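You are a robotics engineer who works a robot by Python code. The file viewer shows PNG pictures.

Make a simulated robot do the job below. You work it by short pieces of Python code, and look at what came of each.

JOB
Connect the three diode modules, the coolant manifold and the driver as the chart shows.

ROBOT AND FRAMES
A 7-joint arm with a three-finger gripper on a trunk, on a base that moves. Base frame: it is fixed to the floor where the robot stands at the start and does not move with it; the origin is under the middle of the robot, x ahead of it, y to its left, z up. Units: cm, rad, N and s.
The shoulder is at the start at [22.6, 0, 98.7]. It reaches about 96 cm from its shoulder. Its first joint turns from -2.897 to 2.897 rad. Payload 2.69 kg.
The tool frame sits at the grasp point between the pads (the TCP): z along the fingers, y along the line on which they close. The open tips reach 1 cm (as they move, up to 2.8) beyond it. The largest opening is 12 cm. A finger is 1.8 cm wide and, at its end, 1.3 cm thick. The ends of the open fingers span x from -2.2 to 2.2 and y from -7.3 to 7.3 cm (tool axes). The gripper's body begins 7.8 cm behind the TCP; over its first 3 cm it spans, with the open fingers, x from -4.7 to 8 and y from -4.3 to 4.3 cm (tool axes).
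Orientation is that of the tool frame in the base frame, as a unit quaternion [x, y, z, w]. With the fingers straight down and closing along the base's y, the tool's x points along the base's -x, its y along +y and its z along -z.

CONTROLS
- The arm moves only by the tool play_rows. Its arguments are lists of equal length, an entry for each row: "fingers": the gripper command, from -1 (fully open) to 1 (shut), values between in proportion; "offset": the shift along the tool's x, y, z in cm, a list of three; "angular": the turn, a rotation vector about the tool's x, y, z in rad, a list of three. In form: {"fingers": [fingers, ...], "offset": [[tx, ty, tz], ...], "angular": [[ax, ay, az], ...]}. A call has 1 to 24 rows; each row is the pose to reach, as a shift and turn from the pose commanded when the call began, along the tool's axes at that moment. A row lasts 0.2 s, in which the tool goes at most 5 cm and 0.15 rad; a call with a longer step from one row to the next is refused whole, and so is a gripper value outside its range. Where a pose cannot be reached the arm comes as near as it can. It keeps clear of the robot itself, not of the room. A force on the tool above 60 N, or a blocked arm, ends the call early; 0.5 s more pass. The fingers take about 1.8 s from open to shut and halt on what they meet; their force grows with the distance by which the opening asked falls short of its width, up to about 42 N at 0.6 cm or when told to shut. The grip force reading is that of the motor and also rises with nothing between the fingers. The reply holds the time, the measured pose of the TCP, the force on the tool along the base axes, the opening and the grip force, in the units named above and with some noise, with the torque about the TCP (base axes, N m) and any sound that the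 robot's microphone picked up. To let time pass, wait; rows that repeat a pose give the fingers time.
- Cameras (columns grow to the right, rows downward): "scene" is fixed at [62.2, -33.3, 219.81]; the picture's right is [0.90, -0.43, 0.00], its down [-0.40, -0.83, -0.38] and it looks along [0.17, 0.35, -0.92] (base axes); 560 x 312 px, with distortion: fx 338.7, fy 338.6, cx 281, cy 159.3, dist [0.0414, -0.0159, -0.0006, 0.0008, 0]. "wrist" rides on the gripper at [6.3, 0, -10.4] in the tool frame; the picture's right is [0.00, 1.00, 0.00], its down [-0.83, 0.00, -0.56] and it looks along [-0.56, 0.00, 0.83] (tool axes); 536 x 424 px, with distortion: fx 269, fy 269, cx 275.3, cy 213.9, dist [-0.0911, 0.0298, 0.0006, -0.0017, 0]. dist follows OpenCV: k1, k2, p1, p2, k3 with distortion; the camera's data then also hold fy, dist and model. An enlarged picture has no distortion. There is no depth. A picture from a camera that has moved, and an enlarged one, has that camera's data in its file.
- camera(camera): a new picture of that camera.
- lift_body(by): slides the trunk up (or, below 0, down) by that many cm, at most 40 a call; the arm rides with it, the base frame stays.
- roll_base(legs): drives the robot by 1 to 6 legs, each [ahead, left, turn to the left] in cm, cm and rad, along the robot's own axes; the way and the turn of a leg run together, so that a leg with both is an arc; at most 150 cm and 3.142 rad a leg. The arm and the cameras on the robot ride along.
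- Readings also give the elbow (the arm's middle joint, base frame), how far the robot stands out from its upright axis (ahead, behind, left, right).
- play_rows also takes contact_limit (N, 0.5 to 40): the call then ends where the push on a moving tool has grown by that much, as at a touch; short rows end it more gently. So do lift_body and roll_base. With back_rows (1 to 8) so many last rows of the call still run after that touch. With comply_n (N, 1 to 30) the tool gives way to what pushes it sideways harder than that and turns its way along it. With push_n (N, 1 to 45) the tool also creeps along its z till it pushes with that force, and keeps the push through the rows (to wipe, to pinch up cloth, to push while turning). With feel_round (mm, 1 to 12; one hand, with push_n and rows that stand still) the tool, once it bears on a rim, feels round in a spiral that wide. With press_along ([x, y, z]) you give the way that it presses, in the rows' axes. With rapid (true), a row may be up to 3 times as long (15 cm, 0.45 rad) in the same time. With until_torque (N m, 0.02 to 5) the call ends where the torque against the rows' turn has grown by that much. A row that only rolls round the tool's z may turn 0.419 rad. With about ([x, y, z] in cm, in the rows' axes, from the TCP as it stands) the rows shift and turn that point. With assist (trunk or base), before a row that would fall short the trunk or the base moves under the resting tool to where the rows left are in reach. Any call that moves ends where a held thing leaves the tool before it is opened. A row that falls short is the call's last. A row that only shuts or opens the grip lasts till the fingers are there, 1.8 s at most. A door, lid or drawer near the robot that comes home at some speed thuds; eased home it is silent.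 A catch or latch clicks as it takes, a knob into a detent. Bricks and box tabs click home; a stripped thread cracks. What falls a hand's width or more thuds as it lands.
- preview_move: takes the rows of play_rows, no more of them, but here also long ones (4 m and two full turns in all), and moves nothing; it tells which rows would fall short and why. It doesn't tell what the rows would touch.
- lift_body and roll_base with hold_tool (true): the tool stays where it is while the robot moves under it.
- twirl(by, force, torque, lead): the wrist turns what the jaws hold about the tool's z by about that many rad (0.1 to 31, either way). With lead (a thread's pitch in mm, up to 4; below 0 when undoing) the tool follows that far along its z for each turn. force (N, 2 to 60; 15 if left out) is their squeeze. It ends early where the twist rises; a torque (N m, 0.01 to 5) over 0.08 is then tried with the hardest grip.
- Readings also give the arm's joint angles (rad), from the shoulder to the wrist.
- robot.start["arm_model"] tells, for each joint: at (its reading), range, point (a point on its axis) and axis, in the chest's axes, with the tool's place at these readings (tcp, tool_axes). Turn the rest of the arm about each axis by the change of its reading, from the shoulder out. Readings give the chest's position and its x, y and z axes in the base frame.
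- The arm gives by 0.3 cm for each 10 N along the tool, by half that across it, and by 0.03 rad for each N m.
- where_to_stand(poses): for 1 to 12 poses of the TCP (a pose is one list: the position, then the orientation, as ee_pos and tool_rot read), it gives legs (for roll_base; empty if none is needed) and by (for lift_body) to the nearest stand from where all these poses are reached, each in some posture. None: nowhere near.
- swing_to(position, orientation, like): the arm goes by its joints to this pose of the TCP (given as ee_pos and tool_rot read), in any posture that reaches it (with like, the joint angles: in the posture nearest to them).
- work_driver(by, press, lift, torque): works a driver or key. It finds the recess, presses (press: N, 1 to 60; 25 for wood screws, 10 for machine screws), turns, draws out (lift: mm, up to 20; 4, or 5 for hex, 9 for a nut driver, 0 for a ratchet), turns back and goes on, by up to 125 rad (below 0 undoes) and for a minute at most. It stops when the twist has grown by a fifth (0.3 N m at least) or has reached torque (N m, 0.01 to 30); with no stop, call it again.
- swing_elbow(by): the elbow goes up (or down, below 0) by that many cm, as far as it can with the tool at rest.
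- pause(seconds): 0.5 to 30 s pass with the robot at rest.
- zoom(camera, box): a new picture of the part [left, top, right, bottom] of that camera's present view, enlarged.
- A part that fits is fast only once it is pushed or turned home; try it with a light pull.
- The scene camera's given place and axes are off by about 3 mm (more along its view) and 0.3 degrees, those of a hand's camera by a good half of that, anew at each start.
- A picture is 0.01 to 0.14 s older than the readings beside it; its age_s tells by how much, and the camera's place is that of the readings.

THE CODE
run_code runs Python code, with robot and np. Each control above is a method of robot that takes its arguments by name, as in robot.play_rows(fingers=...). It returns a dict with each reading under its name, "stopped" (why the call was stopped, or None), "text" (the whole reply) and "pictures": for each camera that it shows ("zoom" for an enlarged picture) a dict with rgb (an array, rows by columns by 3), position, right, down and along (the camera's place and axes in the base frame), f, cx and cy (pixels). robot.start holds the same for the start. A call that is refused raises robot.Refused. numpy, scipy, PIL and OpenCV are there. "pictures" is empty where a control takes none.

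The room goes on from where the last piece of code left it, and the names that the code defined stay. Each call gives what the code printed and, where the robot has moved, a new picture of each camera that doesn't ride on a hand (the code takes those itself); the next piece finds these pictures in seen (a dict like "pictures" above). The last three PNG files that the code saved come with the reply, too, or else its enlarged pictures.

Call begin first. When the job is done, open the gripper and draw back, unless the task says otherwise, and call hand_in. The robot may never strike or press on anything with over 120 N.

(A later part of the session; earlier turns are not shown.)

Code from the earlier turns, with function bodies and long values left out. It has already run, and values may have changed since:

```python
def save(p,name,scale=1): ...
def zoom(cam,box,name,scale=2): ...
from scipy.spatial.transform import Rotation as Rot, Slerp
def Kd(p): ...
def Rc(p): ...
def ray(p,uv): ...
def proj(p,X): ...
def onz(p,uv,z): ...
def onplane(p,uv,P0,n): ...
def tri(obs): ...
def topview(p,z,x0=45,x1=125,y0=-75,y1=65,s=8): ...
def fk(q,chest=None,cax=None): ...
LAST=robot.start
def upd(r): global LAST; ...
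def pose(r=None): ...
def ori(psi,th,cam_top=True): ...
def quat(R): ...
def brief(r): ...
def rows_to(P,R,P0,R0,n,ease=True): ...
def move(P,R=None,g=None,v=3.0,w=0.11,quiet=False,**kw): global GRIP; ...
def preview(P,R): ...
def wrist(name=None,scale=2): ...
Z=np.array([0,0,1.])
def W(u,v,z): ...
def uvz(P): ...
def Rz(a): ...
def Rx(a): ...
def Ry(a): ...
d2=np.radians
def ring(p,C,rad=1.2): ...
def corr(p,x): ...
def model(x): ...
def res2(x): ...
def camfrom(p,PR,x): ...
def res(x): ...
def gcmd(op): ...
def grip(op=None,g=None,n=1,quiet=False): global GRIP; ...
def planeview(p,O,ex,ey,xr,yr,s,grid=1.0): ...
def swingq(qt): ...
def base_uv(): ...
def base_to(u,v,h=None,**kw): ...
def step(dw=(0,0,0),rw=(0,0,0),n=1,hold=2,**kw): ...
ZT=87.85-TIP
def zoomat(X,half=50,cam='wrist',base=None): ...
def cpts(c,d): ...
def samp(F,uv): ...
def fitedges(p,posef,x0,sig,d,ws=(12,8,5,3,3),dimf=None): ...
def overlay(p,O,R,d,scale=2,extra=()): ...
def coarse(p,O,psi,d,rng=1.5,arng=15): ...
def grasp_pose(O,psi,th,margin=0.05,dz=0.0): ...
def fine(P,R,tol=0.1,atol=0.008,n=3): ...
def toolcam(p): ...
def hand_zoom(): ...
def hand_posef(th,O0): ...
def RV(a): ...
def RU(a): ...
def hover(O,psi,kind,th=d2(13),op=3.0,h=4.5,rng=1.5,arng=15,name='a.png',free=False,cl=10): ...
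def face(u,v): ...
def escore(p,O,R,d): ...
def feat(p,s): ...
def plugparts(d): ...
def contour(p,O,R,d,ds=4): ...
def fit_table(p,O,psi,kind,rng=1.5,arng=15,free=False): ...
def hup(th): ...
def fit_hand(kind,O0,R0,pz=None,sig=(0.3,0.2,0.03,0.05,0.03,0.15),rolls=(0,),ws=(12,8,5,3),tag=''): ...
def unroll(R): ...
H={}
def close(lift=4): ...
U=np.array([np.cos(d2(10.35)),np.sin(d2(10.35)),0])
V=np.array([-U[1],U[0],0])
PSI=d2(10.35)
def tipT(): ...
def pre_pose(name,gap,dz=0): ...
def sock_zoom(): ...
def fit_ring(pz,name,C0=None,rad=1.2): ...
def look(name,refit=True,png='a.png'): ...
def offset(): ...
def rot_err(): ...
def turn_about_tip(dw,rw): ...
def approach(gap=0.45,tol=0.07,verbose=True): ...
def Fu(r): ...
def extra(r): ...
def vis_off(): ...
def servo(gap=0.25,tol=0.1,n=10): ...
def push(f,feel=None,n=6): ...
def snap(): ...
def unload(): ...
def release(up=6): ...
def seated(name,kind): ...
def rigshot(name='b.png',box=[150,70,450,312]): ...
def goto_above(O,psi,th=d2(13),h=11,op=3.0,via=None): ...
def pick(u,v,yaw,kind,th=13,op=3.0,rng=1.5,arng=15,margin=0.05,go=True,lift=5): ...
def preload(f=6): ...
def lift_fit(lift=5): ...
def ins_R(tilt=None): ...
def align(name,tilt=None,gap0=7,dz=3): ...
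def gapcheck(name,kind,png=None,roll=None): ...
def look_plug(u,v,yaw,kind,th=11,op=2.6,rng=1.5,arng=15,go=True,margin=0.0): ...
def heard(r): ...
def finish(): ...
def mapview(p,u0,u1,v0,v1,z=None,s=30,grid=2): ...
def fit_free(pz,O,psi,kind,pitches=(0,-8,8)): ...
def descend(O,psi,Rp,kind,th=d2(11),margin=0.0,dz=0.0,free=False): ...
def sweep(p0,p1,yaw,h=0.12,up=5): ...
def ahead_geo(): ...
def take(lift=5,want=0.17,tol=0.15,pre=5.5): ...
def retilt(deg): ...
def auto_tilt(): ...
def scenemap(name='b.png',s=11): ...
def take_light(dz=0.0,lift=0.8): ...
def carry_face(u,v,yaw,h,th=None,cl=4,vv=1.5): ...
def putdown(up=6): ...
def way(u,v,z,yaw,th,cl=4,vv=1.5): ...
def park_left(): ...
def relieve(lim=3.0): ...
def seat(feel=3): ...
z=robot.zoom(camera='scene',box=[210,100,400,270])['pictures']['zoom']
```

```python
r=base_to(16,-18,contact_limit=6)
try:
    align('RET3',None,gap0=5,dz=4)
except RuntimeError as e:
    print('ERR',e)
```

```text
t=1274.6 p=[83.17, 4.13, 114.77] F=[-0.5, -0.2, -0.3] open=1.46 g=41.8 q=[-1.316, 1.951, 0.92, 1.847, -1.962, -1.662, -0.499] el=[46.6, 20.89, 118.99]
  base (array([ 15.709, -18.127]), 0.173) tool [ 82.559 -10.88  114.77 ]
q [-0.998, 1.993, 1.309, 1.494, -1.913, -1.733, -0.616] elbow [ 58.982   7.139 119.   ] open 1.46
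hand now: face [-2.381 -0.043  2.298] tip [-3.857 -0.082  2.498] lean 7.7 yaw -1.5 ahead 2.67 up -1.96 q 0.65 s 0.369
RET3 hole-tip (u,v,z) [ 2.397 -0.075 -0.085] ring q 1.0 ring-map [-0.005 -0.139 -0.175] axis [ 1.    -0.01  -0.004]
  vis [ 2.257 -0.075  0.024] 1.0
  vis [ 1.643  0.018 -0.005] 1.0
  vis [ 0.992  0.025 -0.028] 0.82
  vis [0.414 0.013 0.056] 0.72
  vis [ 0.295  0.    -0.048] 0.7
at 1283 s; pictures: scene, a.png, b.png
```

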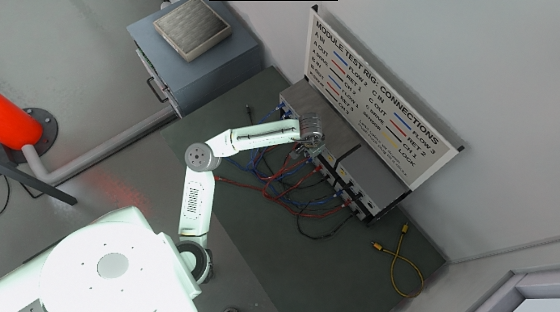

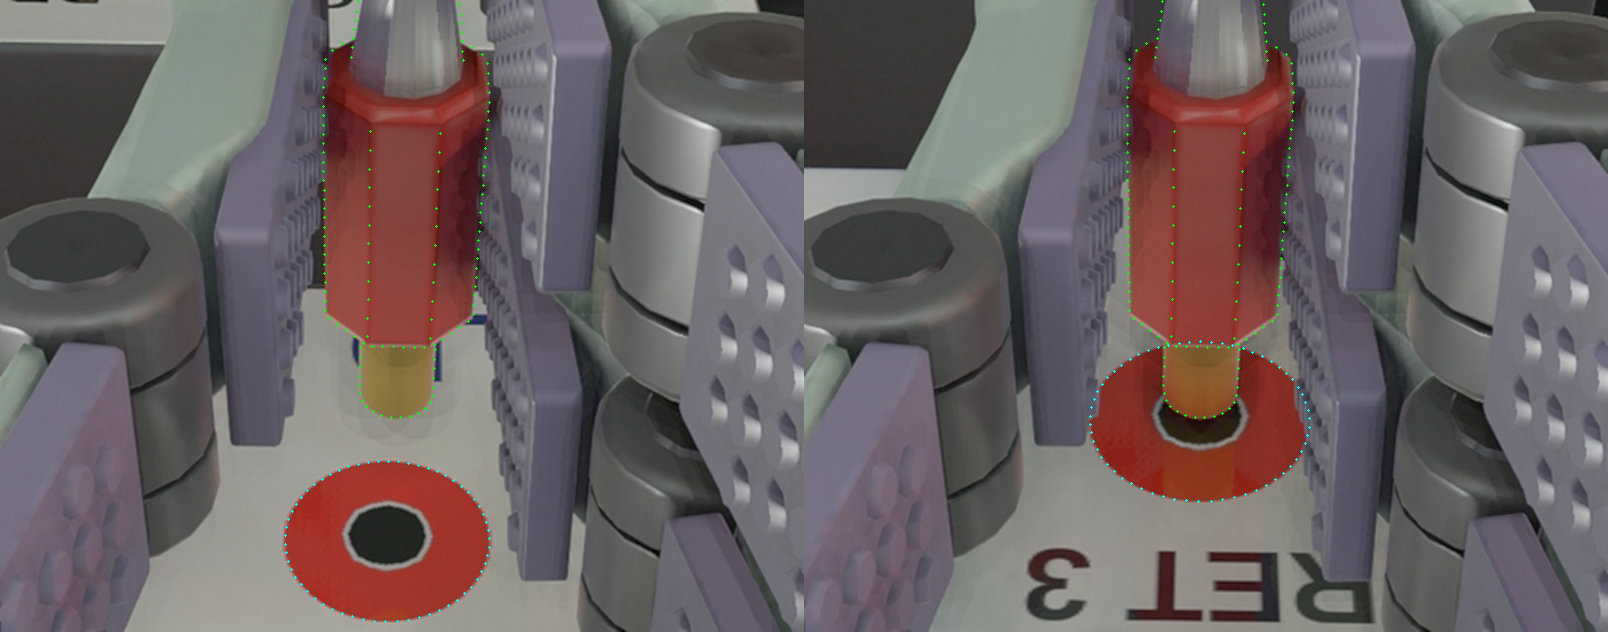

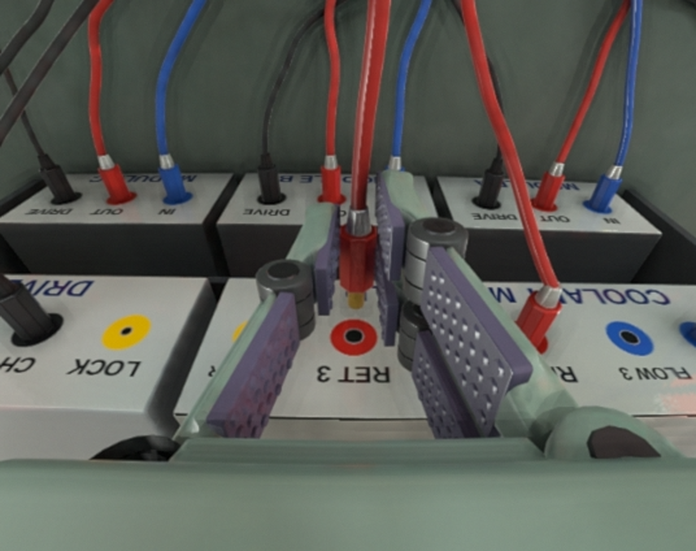

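```python
ok=finish();print(ok)
if ok:
    r=move(W(80,-10,121),ori(PSI,d2(25),False),contact_limit=6,quiet=True)
    base_to(10,-9)
    r=move(W(68,28,118),ori(PSI+d2(20),d2(10),False),contact_limit=6)
    scenemap()
```

```text
push 11 [-0.893 -0.034 -0.202] [-4.806 -0.322  1.11 ] open 1.46 stopped in row 6: it sank and bears again, or is held from two sides; the commanded pose is now the measured one the tool went since the first touch: [0.85, 0.16, 0.17] | stopped in row 6: it sank and bears again, or is held from two sides; the commanded pose is now the measured one
push 16 [-0.803 -0.053 -0.172] [-11.778   0.189   0.87 ] open 1.46 None 
push 20 [-1.159  0.002 -0.152] [-16.978  -0.345   0.2  ] open 1.46 None 
push 23 [-1.258 -0.088 -0.14 ] [-17.741  -0.236  -0.42 ] open 1.46 None heard: snap
SNAP torque [-0.015  0.419  0.01 ]
unloaded [-5.147  0.818 -0.44 ]
open 2.79 

RET3 gap 0.04 ring q 0.74 plug q 0.59
True
t=1308.7 p=[73.19, 12.75, 120.76] F=[-0.3, -0.3, -0.6] open=2.79 g=0.0 q=[-1.319, 2.033, 0.799, 1.784, -1.955, -1.808, -0.745] el=[38.85, 27.91, 121.27]
  base (array([10.102, -8.808]), 0.172) tool [ 74.29   -0.607 120.76 ]
t=1319.7 p=[62.79, 37.35, 118.25] F=[-0.3, 0.4, 1.3] open=2.79 g=0.1 q=[-1.583, 1.955, 0.944, 1.422, -1.859, -2.016, -0.37] el=[30.7, 29.51, 118.87]
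  out of reach, approached as far as the arm can: row 9 (row 9: the arm would meet the robot's body; short by 0.8 cm and 0.017 rad) | joints allow a turn about the tool's z of: [3.316, 0.0]
  err 2.60 cm 0.044 rad
at 1320 s; pictures: scene, c.png, a.png, b.png
```

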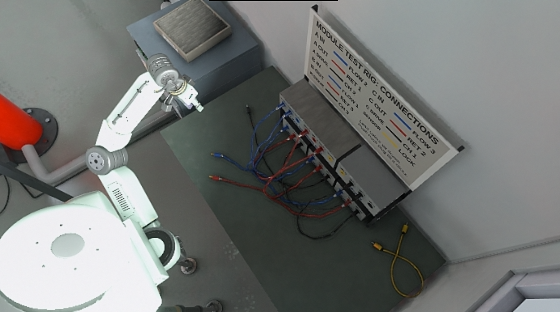

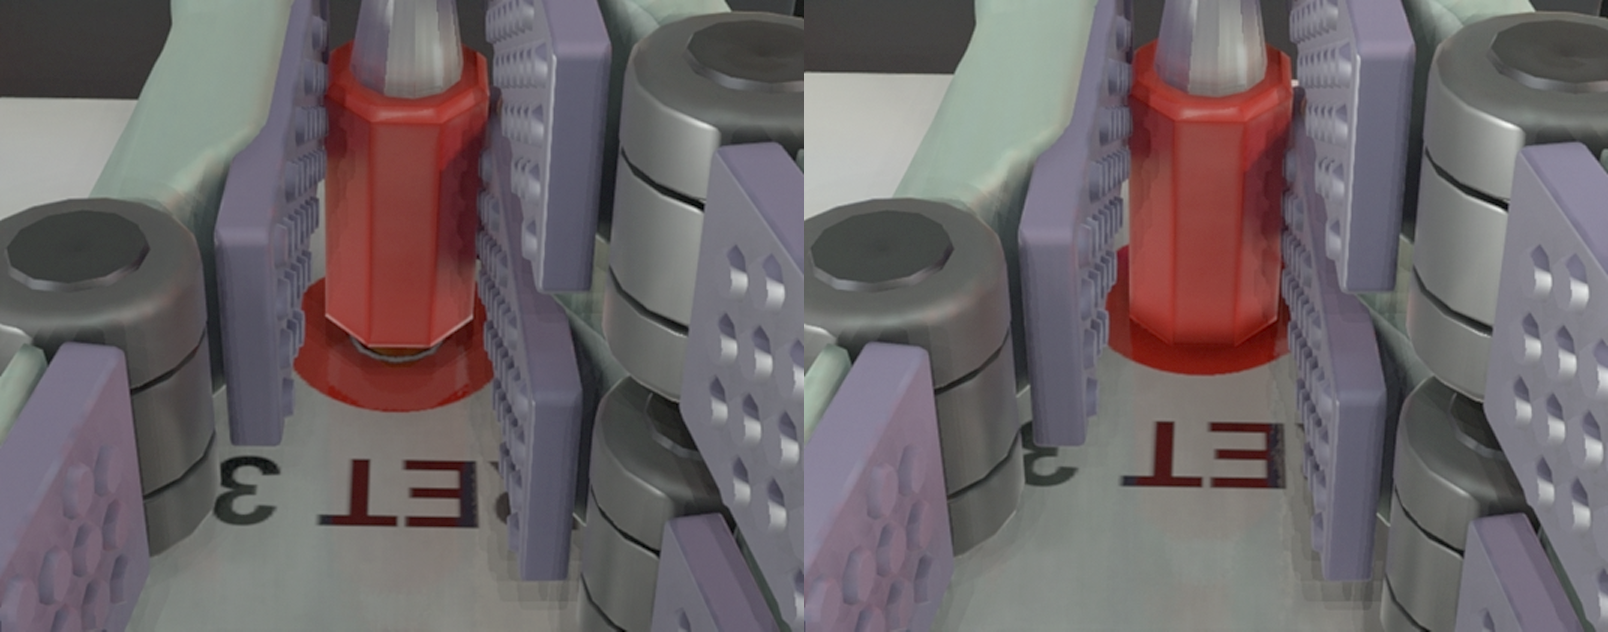

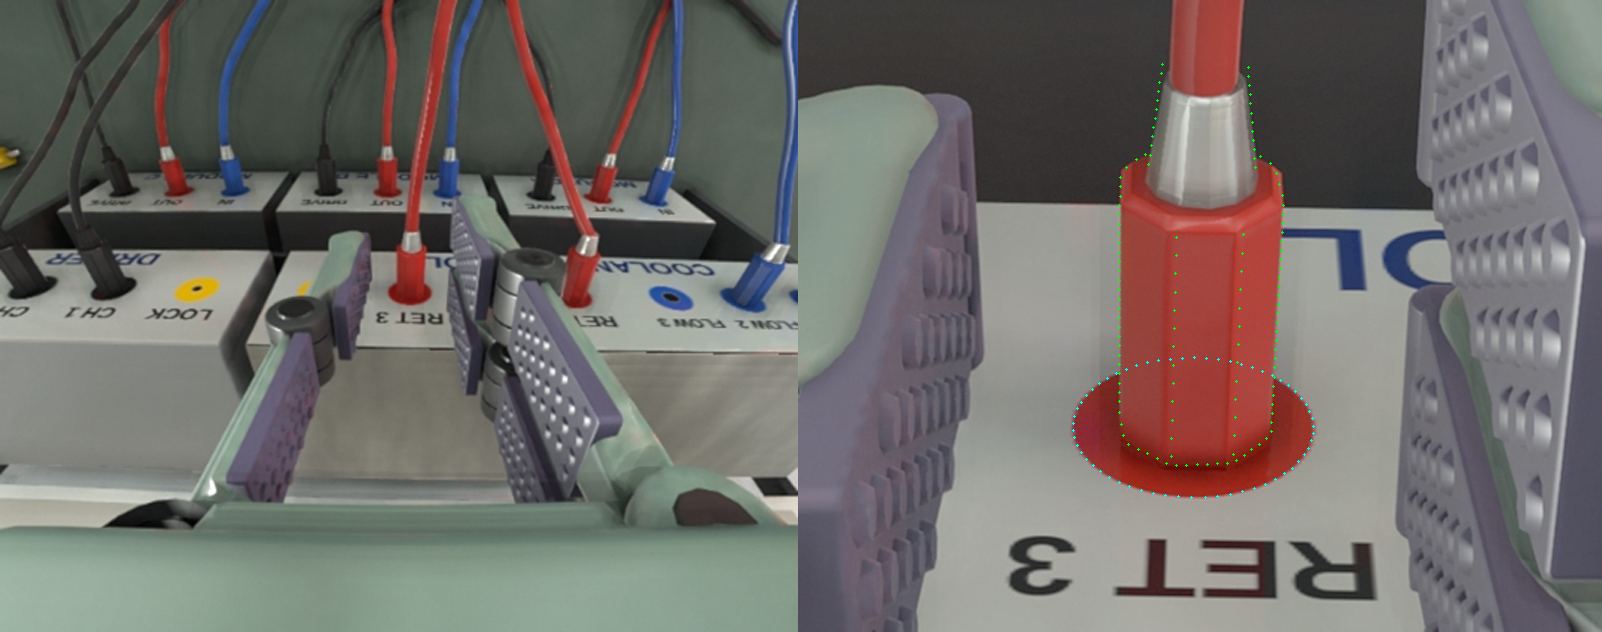

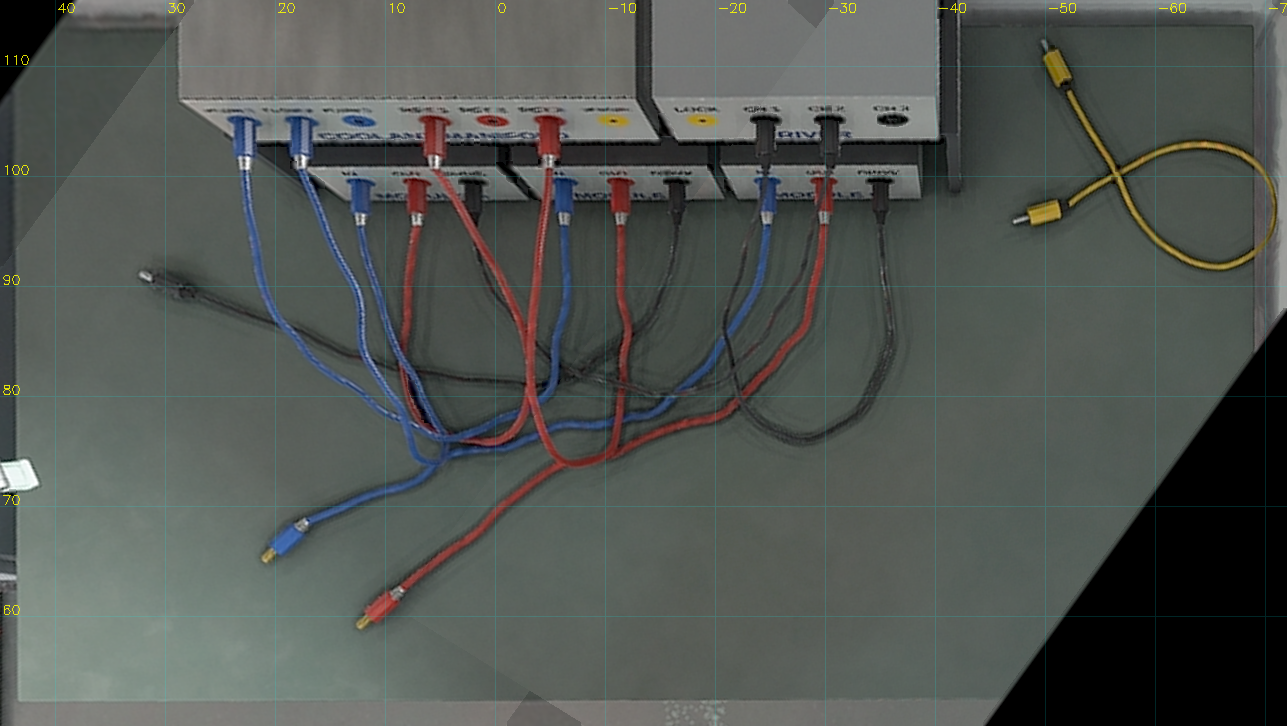

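```python
base_to(4,-2,contact_limit=6)
r=move(W(66,24,106),ori(PSI+d2(80),d2(8),False),quiet=True)
print(r['joint angles'],uvz(r['elbow']))
look_plug(66,20.3,132,'blue',th=8,margin=0.1)
```

```text
t=1322.2 p=[55.6, 43.09, 118.1] F=[0.2, -0.8, -1.1] open=2.79 g=0.1 q=[-1.583, 1.955, 0.944, 1.422, -1.859, -2.016, -0.372] el=[23.55, 35.04, 118.93]
  base (array([ 4.076, -1.558]), 0.17) tool [ 62.437  32.4   118.1  ]
[-1.501, 1.963, 1.206, 1.737, -1.888, -1.864, -1.738] [ 32.319  30.52  118.26 ]
above: q [-1.381, 1.995, 1.395, 1.787, -1.974, -1.773, -2.766] elbow [ 36.596  29.17  118.99 ]
blue face [67.068 19.881 86.2  ] yaw(rel) 132.0 pitch -0.1 roll 4.0 q 0.79 s 0.388
blue face [66.999 19.879 86.201] yaw(rel) 132.1 pitch -0.1 roll 5.6 q 0.75 s 0.387
at 1332 s; pictures: scene, b.png
```

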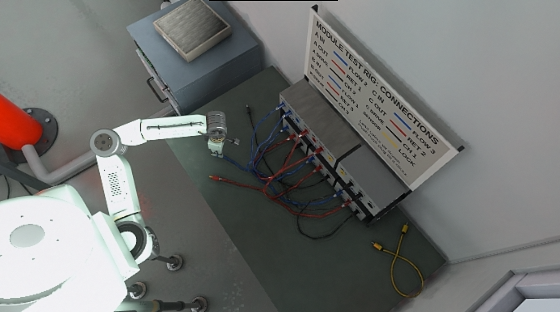

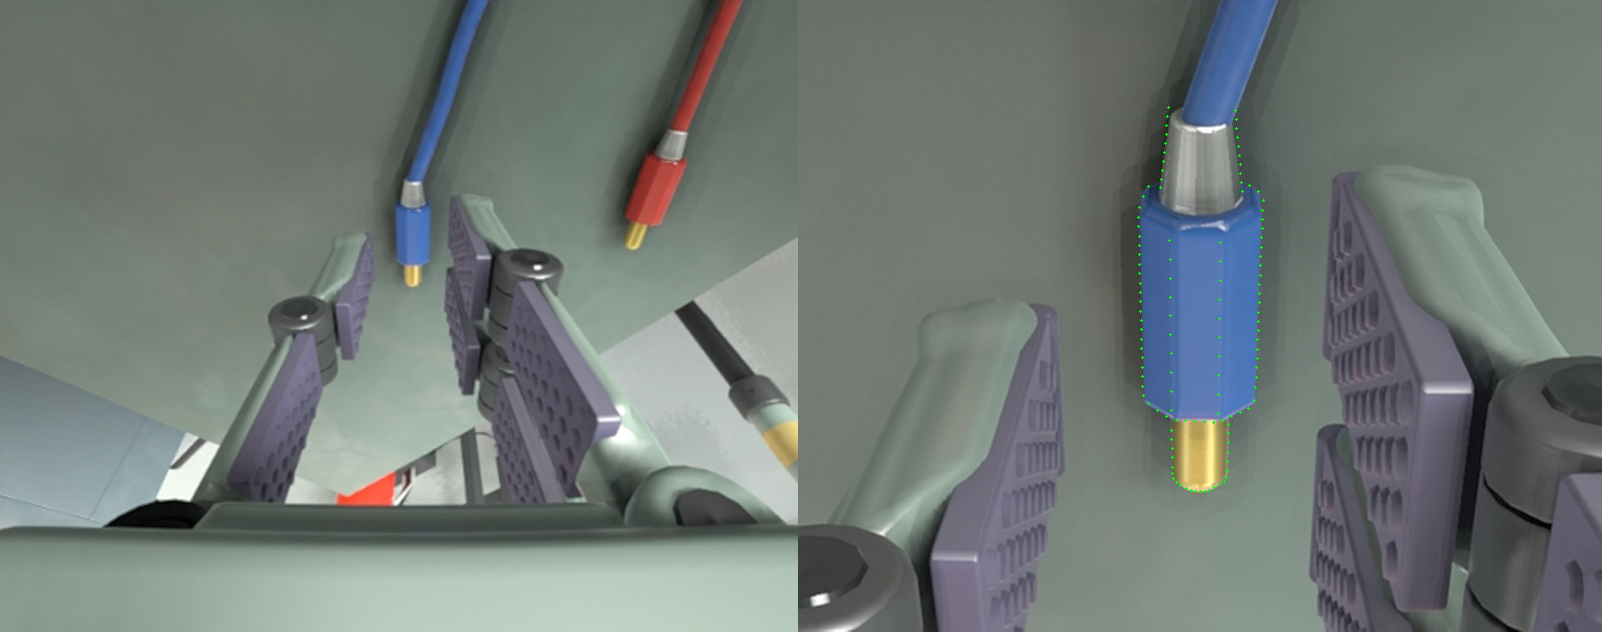

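```python
print(LAST['joint angles'])
take(2.5,want=0.2,tol=0.16)
print(LAST['joint angles'],uvz(LAST['elbow']))
```

```text
[-1.354, 1.908, 1.496, 1.845, -1.864, -1.676, -2.81]
touch True [ 0.101 -0.009  0.067]
hand open: face [-2.376  0.079  2.371] tip [-3.852  0.079  2.573] lean 7.8 yaw 0.0 ahead 2.68 up -2.03 q 0.74 s 0.376
preload [0.93, -2.29, 7.7] 4 z 88.18
hand pre: face [-2.305  0.095  2.295] tip [-3.781  0.098  2.497] lean 7.8 yaw 0.1 ahead 2.59 up -1.96 q 0.8 s 0.38
lead over fingers 0.14
grip 1.47 41.3 [-1.42, -2.31, 5.04]
lifted: opening 1.47 41.5 [-0.12, -0.4, 0.1] None
hand shut: face [-2.328 -0.019  2.37 ] tip [-3.807 -0.035  2.548] lean 6.8 yaw -0.6 ahead 2.59 up -2.08 q 0.6 s 0.346
[-1.344, 1.868, 1.527, 1.855, -1.827, -1.662, -2.824] [ 38.111  30.56  114.23 ]
at 1346 s; pictures: scene, a.png, c.png
```

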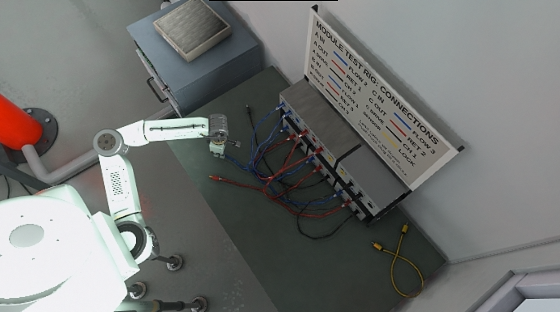

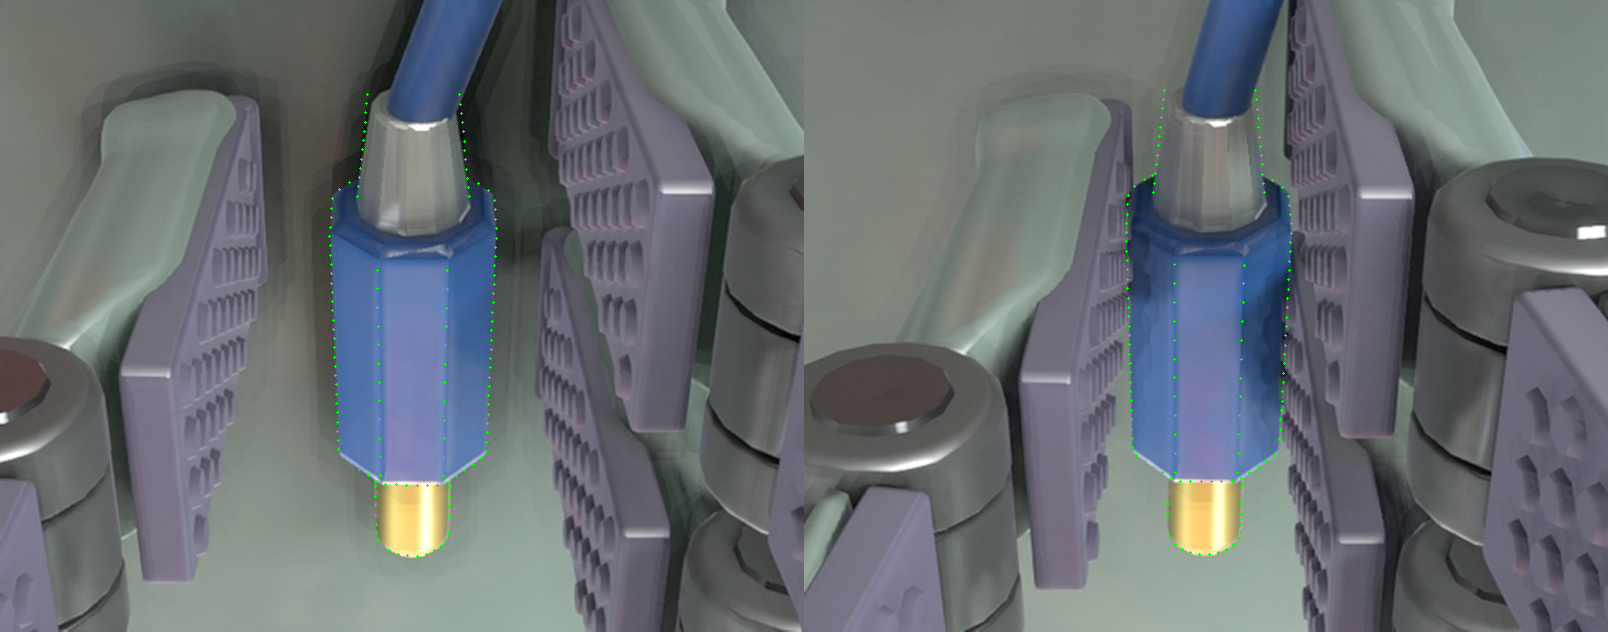

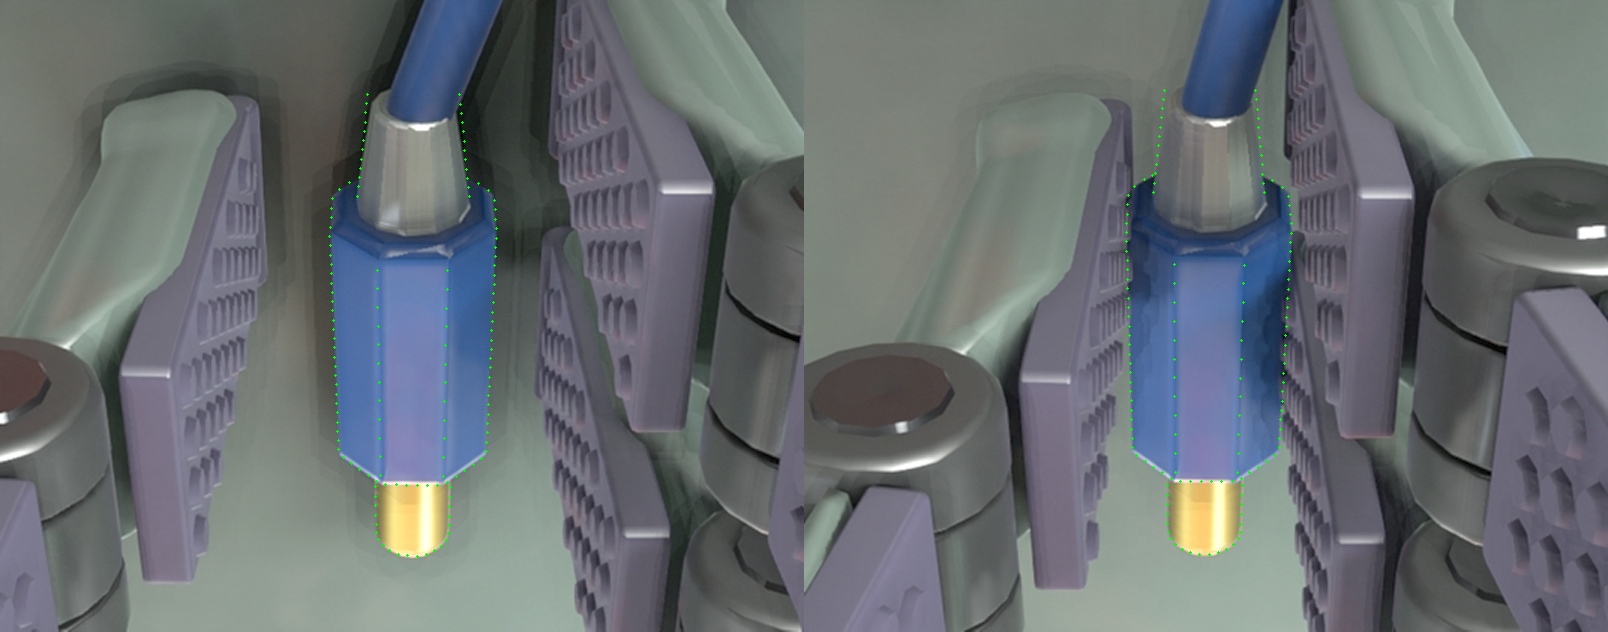

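```python
carry_face(59,13,125,4)
carry_face(56,7,122,4)
r=base_to(2,-14,contact_limit=6)
print(Fu(LAST))
carry_face(54,-14,118,4)
z=robot.zoom(camera='scene',box=[190,110,380,280])['pictures']['zoom'];save(z,'b.png',1.6)
```

```text
at [59.257 13.073 90.093] F [-0.643  0.931  0.5  ] open 1.47
t=1353.0 p=[56.69, 17.99, 92.13] F=[-0.8, 0.0, -0.5] open=1.47 g=41.8 q=[-1.436, 1.986, 1.382, 2.271, -1.99, -1.581, -3.009] el=[28.84, 35.59, 118.38]
  out of reach, approached as far as the arm can: row 3 (row 3: the arm would meet the robot's body; short by 0.7 cm and 0.0 rad) | joints allow a turn about the tool's z of: [6.109, 0.0]
  err 3.20 cm 0.026 rad
  at [57.557  9.72  90.11 ] F [-0.787  0.144 -0.5  ] open 1.47
t=1356.2 p=[56.97, 5.43, 92.12] F=[0.2, -0.3, -0.9] open=1.47 g=42.2 q=[-1.436, 1.984, 1.382, 2.271, -1.99, -1.581, -3.009] el=[29.19, 22.9, 118.54]
  base (array([  2.162, -14.321]), 0.173) tool [57.019 -4.894 92.12 ]
[ 0.143 -0.331 -0.9  ]
t=1356.7 p=[56.92, 5.24, 92.05] F=[-0.3, 0.5, 0.1] open=1.47 g=42.1 q=[-1.433, 1.986, 1.382, 2.272, -1.991, -1.581, -3.016] el=[29.13, 22.86, 118.51]
  out of reach, approached as far as the arm can: row 1 (row 1: the arm would meet the robot's body; short by 0.7 cm and 0.0 rad) | joints allow a turn about the tool's z of: [6.109, 0.0]
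  err 11.40 cm 0.098 rad
  at [55.485 -2.864 90.035] F [-0.205  0.546  0.1  ] open 1.47
at 1357 s; pictures: scene, b.png
```

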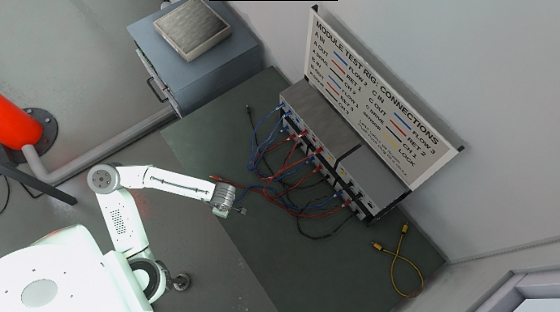

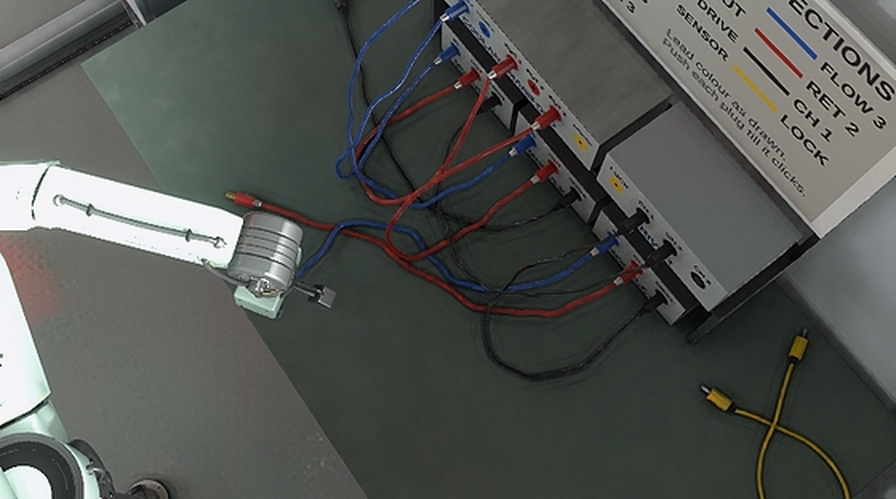

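```python
r=base_to(0,-27,contact_limit=6)
print(Fu(LAST))
p=uvz(pose()[0])
way(p[0]+0.5,p[1],104,112,10)
way(p[0]+3,p[1]+2,112,95,12)
z=robot.zoom(camera='scene',box=[190,110,380,280])['pictures']['zoom'];save(z,'b.png',1.6)
```

```text
t=1360.1 p=[57.1, -8.05, 92.05] F=[-0.4, 0.0, -0.2] open=1.47 g=41.9 q=[-1.433, 1.986, 1.382, 2.272, -1.993, -1.581, -3.014] el=[29.39, 9.61, 118.58]
  base (array([  0.075, -27.531]), 0.176) tool [ 54.725 -18.178  92.05 ]
[-0.393  0.072 -0.2  ]
  way [ 55.285 -18.005 104.06 ] F [-0.635  0.421  0.1  ] open 1.47 q [-1.386, 2.007, 1.103, 2.094, -2.128, -1.885, -2.805] elbow [ 31.787   3.283 120.03 ]
t=1368.2 p=[59.25, -6.25, 109.76] F=[-0.4, 0.2, 0.1] open=1.47 g=41.4 q=[-1.33, 2.023, 1.016, 1.948, -2.1, -2.019, -2.546] el=[32.4, 8.27, 120.81]
  out of reach, approached as far as the arm can: row 5 (row 5: the arm would meet the robot's body; short by 1.4 cm and 0.052 rad) | joints allow a turn about the tool's z of: [5.411, 0.0]
  err 2.39 cm 0.083 rad
  way [ 57.163 -16.793 109.76 ] F [-0.358  0.269  0.1  ] open 1.47 q [-1.33, 2.023, 1.016, 1.948, -2.1, -2.019, -2.546] elbow [ 33.359   2.314 120.81 ]
at 1368 s; pictures: scene, b.png
```

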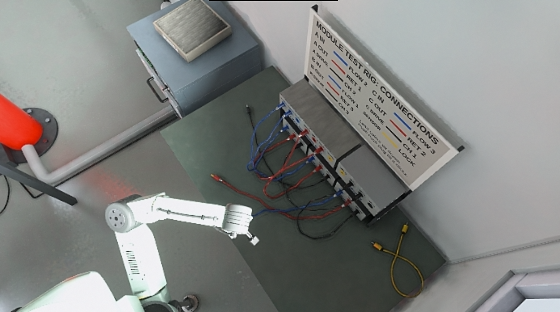

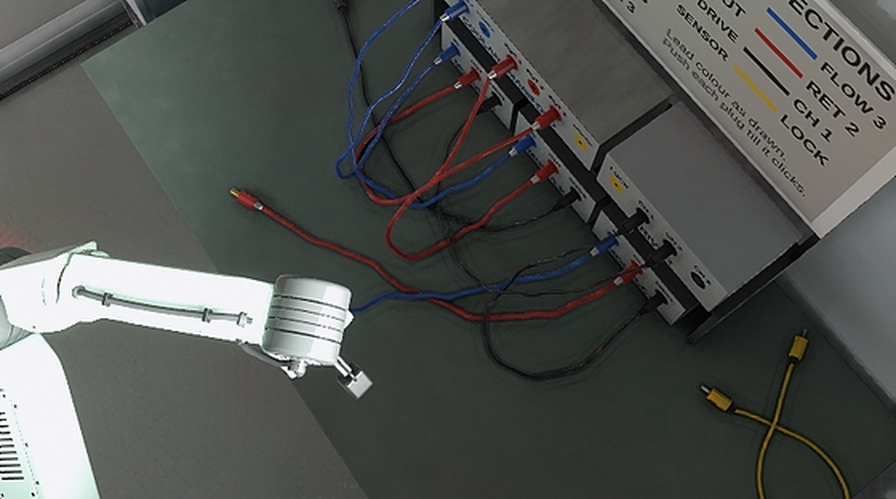

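```python
r=base_to(9,-22,contact_limit=5)
print(Fu(LAST))
way(72,-10,114,60,15)
way(77,-6,115,35,20)
z=robot.zoom(camera='scene',box=[210,100,400,270])['pictures']['zoom'];save(z,'b.png',1.6)
w=wrist('a.png')
```

```text
t=1371.0 p=[66.73, 0.84, 109.86] F=[0.0, -0.6, -0.1] open=1.47 g=41.5 q=[-1.33, 2.023, 1.018, 1.948, -2.1, -2.019, -2.548] el=[39.92, 15.24, 121.06]
  base (array([  8.527, -21.939]), 0.175) tool [ 65.795 -11.162 109.86 ]
[-0.108 -0.59  -0.1  ]
t=1371.3 p=[66.76, 0.87, 109.84] F=[-0.3, 0.3, -0.3] open=1.47 g=42.0 q=[-1.33, 2.023, 1.018, 1.948, -2.1, -2.019, -2.548] el=[39.92, 15.24, 121.06]
  out of reach, approached as far as the arm can: row 1 (row 1: the arm would meet the robot's body; short by 0.5 cm and 0.052 rad) | joints allow a turn about the tool's z of: [0.0, 0.0]
  err 7.53 cm 0.701 rad
  way [ 65.83  -11.138 109.84 ] F [-0.241  0.349 -0.3  ] open 1.47 q [-1.33, 2.023, 1.018, 1.948, -2.1, -2.019, -2.548] elbow [ 42.008   7.82  121.06 ]
t=1371.7 p=[66.77, 0.88, 109.84] F=[0.7, -0.9, -0.9] open=1.47 g=42.0 q=[-1.33, 2.023, 1.018, 1.948, -2.1, -2.019, -2.548] el=[39.92, 15.24, 121.06]
  out of reach, approached as far as the arm can: row 1 (row 1: the arm would meet the robot's body; short by 0.6 cm and 0.052 rad) | joints allow a turn about the tool's z of: [0.0, 0.0]
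  err 13.32 cm 1.143 rad
  way [ 65.842 -11.13  109.84 ] F [ 0.527 -1.011 -0.9  ] open 1.47 q [-1.33, 2.023, 1.018, 1.948, -2.1, -2.019, -2.548] elbow [ 42.008   7.82  121.06 ]
at 1372 s; pictures: scene, b.png, a.png
```

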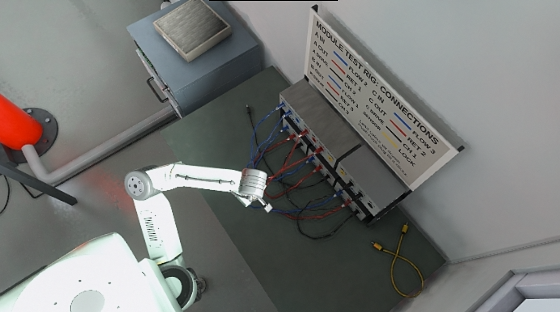

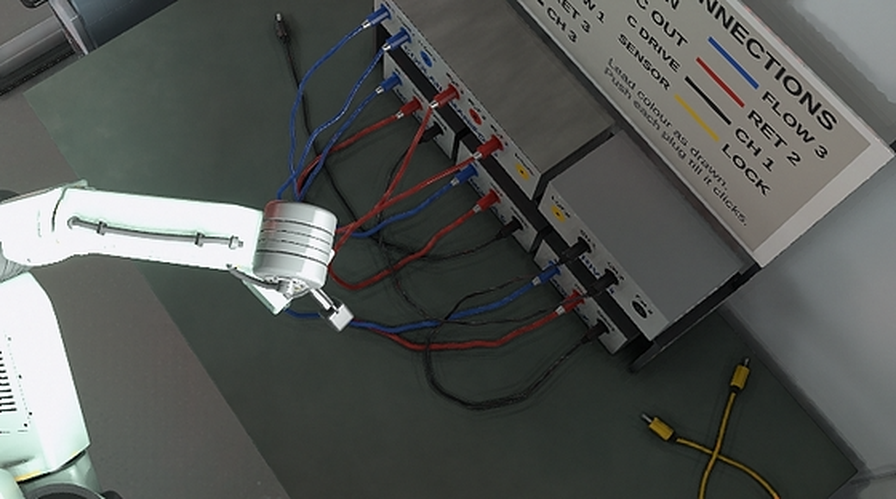

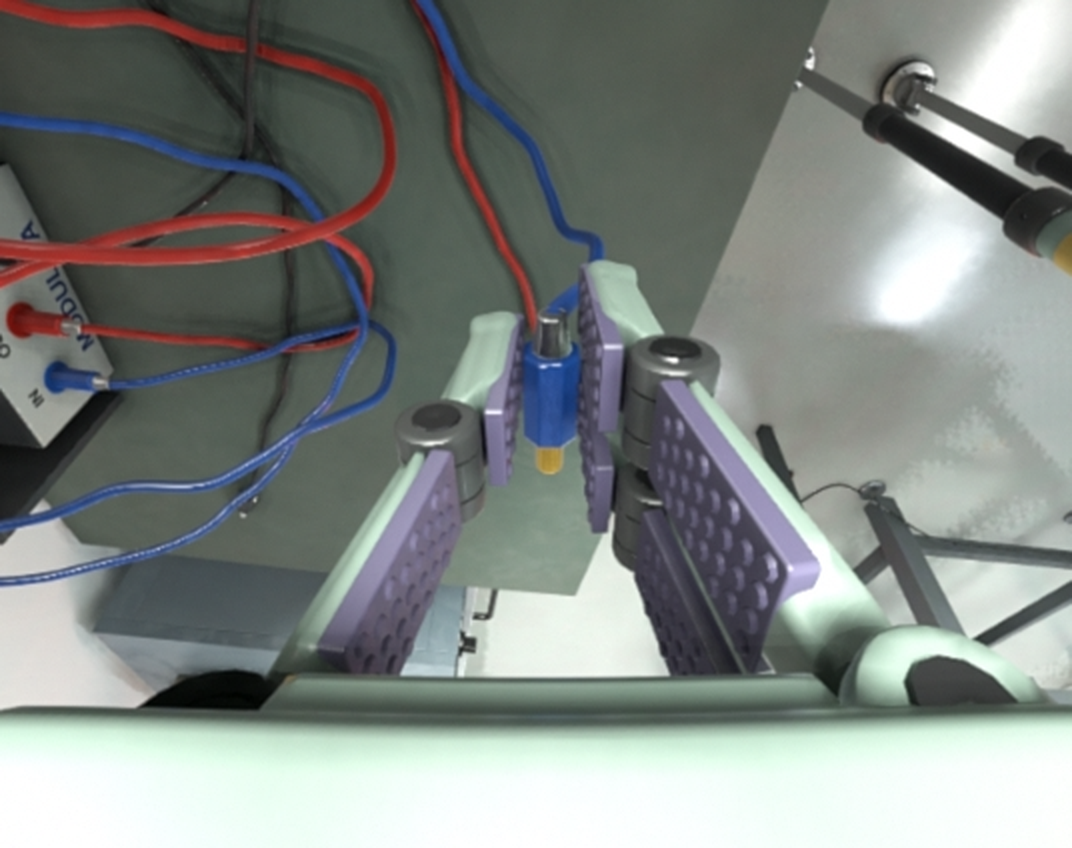

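```python
r=upd(robot.swing_elbow(by=-6));brief(r);print(r['text'][:600])
print(preview(W(72,-10,114),ori(PSI+d2(60),d2(15),False)))
```

```text
t=1372.2 p=[66.77, 0.88, 109.84] F=[-0.6, 0.1, -0.2] open=1.47 g=41.6 q=[-1.33, 2.023, 1.018, 1.948, -2.1, -2.019, -2.548] el=[39.92, 15.24, 121.06]
  out of reach, approached as far as the arm can: row 1
clock: 1372.2
ee_pos: [66.77, 0.88, 109.84]
tool_rot: [0.817, -0.568, -0.081, -0.059]
contact_force: [-0.6, 0.1, -0.2]
wrist_torque: [0.02, -0.01, -0.04]
opening: 1.47
gripper_force: 41.6
joint angles: [-1.33, 2.023, 1.018, 1.948, -2.1, -2.019, -2.548]
elbow: [39.92, 15.24, 121.06]
out of reach, approached as far as the arm can: row 1
trunk travel left (down, up): [-61.1, 0.2]
robot x, y, heading: [12.34, -20.04, 0.175]
stands out: [63.0, 30.6, 37.4, 30.6]
chest position: [24.91, -17.79, 103.36]
chest axes: [[0.9844, 0.1759, 0.0], [-0.1759, 0.9844, 0.0], [0.0, 0.0, 1.0]]
would fall short: row 1, 2, 3, 4, 5, 6, 7, 8 (row 1: the arm would meet the robot's body; short by 0.9 cm and 0.087 rad; another posture of the arm reaches the last pose; with assist the robot looks for a place from which the rows are in reach)
at 1372 s; pictures: scene
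```

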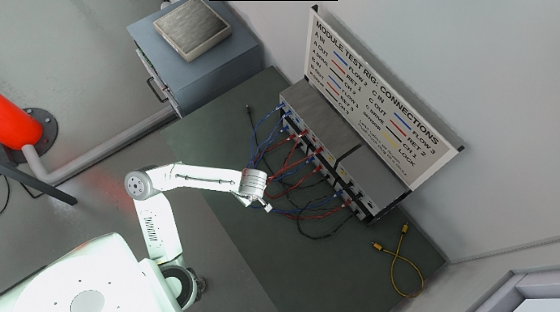

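```python
P,R=pose()
for nm,d in dict(dn=-Z*4,up=Z*4,fw=U*4,bk=-U*4,rt=-V*4,lf=V*4,fwrt=U*4-V*4,fwdn=U*4-Z*4,rtdn=-V*4-Z*4).items():
    print(nm,preview(P+d,R)[:120])
for a in (-0.3,0.3):
    print('yaw',a,preview(P,Rot.from_rotvec([0,0,a]).as_matrix()@R)[:120])
    print('rollU',a,preview(P,Rot.from_rotvec(U*a*0.5).as_matrix()@R)[:120])
    print('rollV',a,preview(P,Rot.from_rotvec(V*a*0.5).as_matrix()@R)[:120])
```

```text
dn every row is in reach
up would fall short: row 1, 2, 3, 4, 5, 6, 7, 8 (row 1: the arm would meet the robot's body; short by 0.5 cm and 0.0 rad; a
fw every row is in reach
bk would fall short: row 1, 2, 3, 4, 5, 6, 7, 8 (row 1: the arm would meet the robot's body; short by 0.5 cm and 0.0 rad; a
rt every row is in reach
lf would fall short: row 1, 2, 3, 4, 5, 6, 7, 8 (row 1: the arm would meet the robot's body; short by 0.5 cm and 0.0 rad; a
fwrt every row is in reach
fwdn every row is in reach
rtdn every row is in reach
yaw -0.3 every row is in reach
rollU -0.3 every row is in reach
rollV -0.3 every row is in reach
yaw 0.3 would fall short: row 2, 3, 4, 5, 6, 7, 8 (row 2: the arm would meet the robot's body; short by 0.0 cm and 0.07 rad; ano
rollU 0.3 would fall short: row 3, 4, 5, 6, 7, 8 (row 3: the arm would meet the robot's body; short by 0.1 cm and 0.052 rad; anoth
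rollV 0.3 would fall short: row 3, 4, 5, 6, 7, 8 (row 3: the arm would meet the robot's body; short by 0.1 cm and 0.052 rad; anoth
at 1372 s; pictures: scene
```

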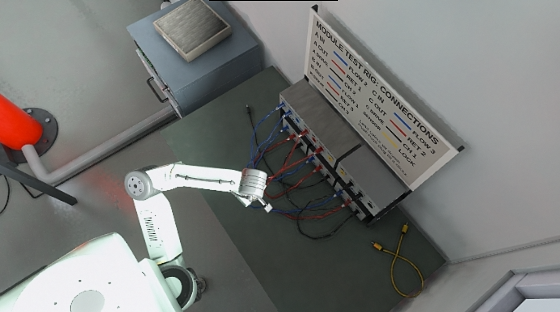

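```python
way(70,-15,110,85,12)
r=upd(robot.swing_elbow(by=-5));brief(r)
r=base_to(8,-10,hold_tool=True)
print(preview(W(72,-10,114),ori(PSI+d2(60),d2(15),False)))
```

```text
way [ 69.926 -15.149 109.84 ] F [0.188 0.474 0.1  ] open 1.47 q [-1.161, 2.035, 1.068, 1.873, -2.033, -2.005, -2.358] elbow [ 46.976   5.52  120.71 ]
t=1375.3 p=[71.49, -2.32, 109.85] F=[0.3, 0.7, -0.3] open=1.47 g=41.9 q=[-1.162, 2.035, 1.068, 1.873, -2.033, -2.004, -2.358] el=[45.22, 13.87, 120.71]
  out of reach, approached as far as the arm can: row 1
t=1378.4 p=[71.32, -2.32, 109.95] F=[-0.8, 0.3, -0.5] open=1.47 g=41.4 q=[-0.883, 2.147, 1.164, 1.822, -2.128, -1.937, -2.585] el=[49.36, 19.76, 124.09]
  base (array([  8.479, -10.067]), 0.176) tool [ 69.743 -15.096 109.95 ]
every row is in reach
at 1378 s; pictures: scene
```

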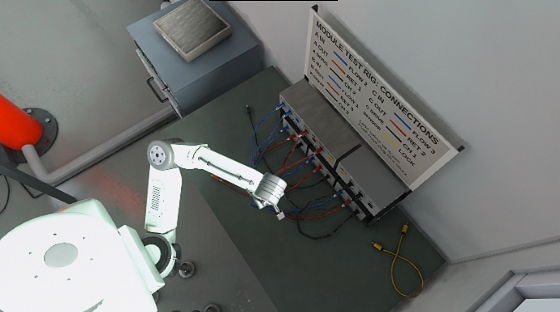

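```python
way(74,-11,114,60,15)
print(preview(W(79,-5,114),ori(PSI+d2(35),d2(20),False)))
way(79,-5,114,35,20)
z=robot.zoom(camera='scene',box=[210,100,400,270])['pictures']['zoom'];save(z,'b.png',1.6)
w=wrist('a.png')
```

```text
way [ 74.132 -11.099 113.84 ] F [-0.59   0.108 -0.1  ] open 1.47 q [-0.904, 2.117, 1.098, 1.707, -1.96, -2.014, -2.004] elbow [ 52.114  11.555 123.45 ]
every row is in reach
  way [ 78.893  -5.127 114.18 ] F [-0.179  0.134 -1.   ] open 1.47 q [-0.991, 2.011, 1.044, 1.689, -1.74, -1.953, -1.412] elbow [ 51.055  14.493 120.07 ]
at 1385 s; pictures: scene, b.png, a.png
```

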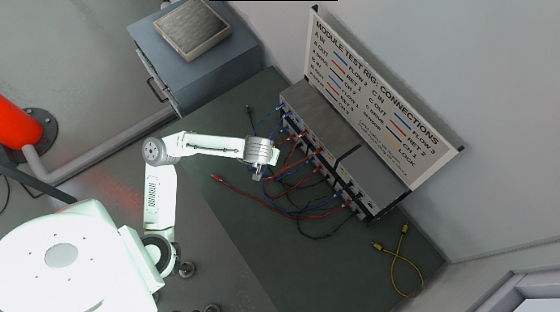

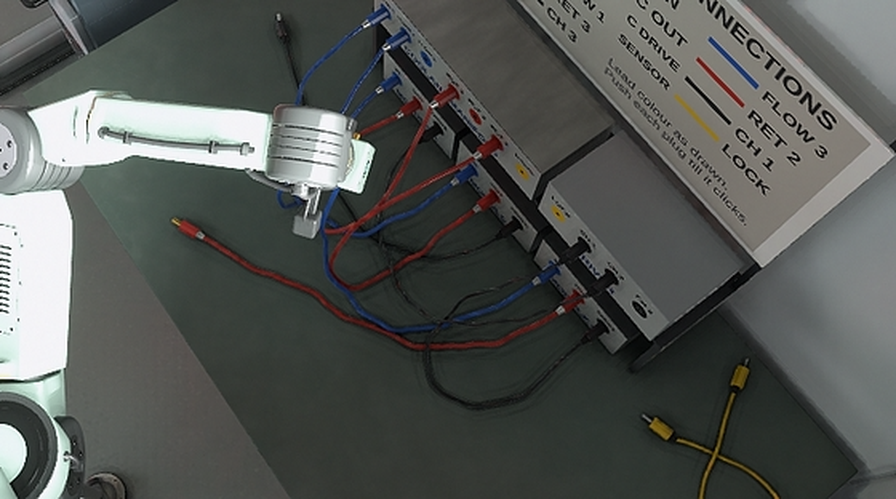

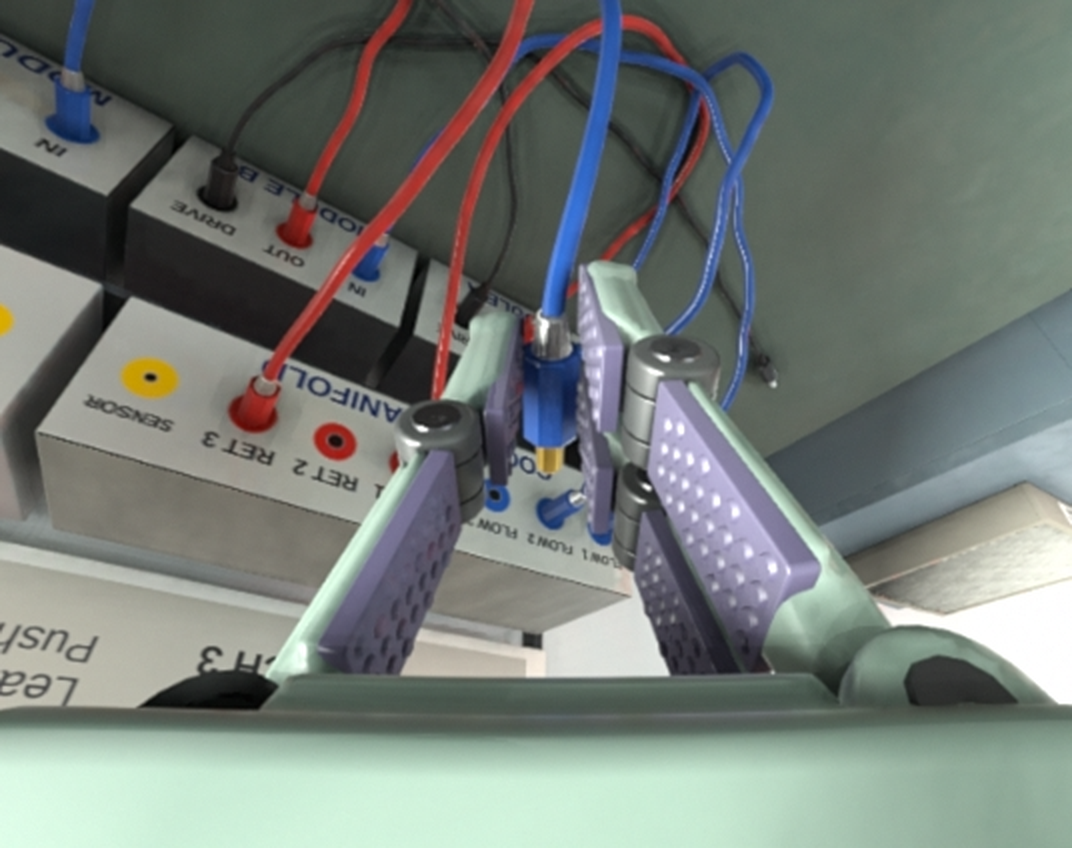

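```python
way(79,-2,113,15,24)
r=base_to(15,-7,contact_limit=5);print(Fu(LAST))
try:
    align('FLOW3',None,gap0=4,dz=4)
    print(Fu(LAST))
except RuntimeError as e:
    print('ERR',e)
```

```text
way [ 79.224  -1.64  112.83 ] F [ 0.429  0.125 -0.3  ] open 1.47 q [-1.112, 1.883, 0.96, 1.798, -1.667, -1.857, -1.023] elbow [ 48.516  18.627 116.11 ]
t=1389.5 p=[84.25, 16.75, 112.92] F=[0.5, 0.1, -1.0] open=1.47 g=42.3 q=[-1.112, 1.885, 0.958, 1.798, -1.667, -1.857, -1.025] el=[50.08, 31.48, 116.47]
  base (array([14.888, -6.816]), 0.177) tool [ 85.888   1.341 112.92 ]
[ 0.51   0.009 -1.   ]
q [-0.976, 1.895, 1.22, 1.41, -1.787, -1.85, -0.538] elbow [ 59.174  18.876 115.85 ] open 1.47
hand now: face [-2.334 -0.025  2.375] tip [-3.812 -0.054  2.557] lean 7.0 yaw -1.1 ahead 2.61 up -2.07 q 0.67 s 0.362
FLOW3 hole-tip (u,v,z) [ 2.48  -0.031 -0.112] ring q 1.0 ring-map [ 0.061 -0.127 -0.107] axis [ 1.    -0.012  0.001]
  vis [ 2.339 -0.031 -0.   ] 1.0
  vis [ 1.759 -0.111 -0.016] 1.0
  vis [ 1.049 -0.072 -0.019] 0.88
  vis [0.511 0.067 0.02 ] 0.7
  vis [0.33  0.004 0.007] 0.67
[-0.205  0.546  0.1  ]
at 1398 s; pictures: scene, a.png, b.png
```

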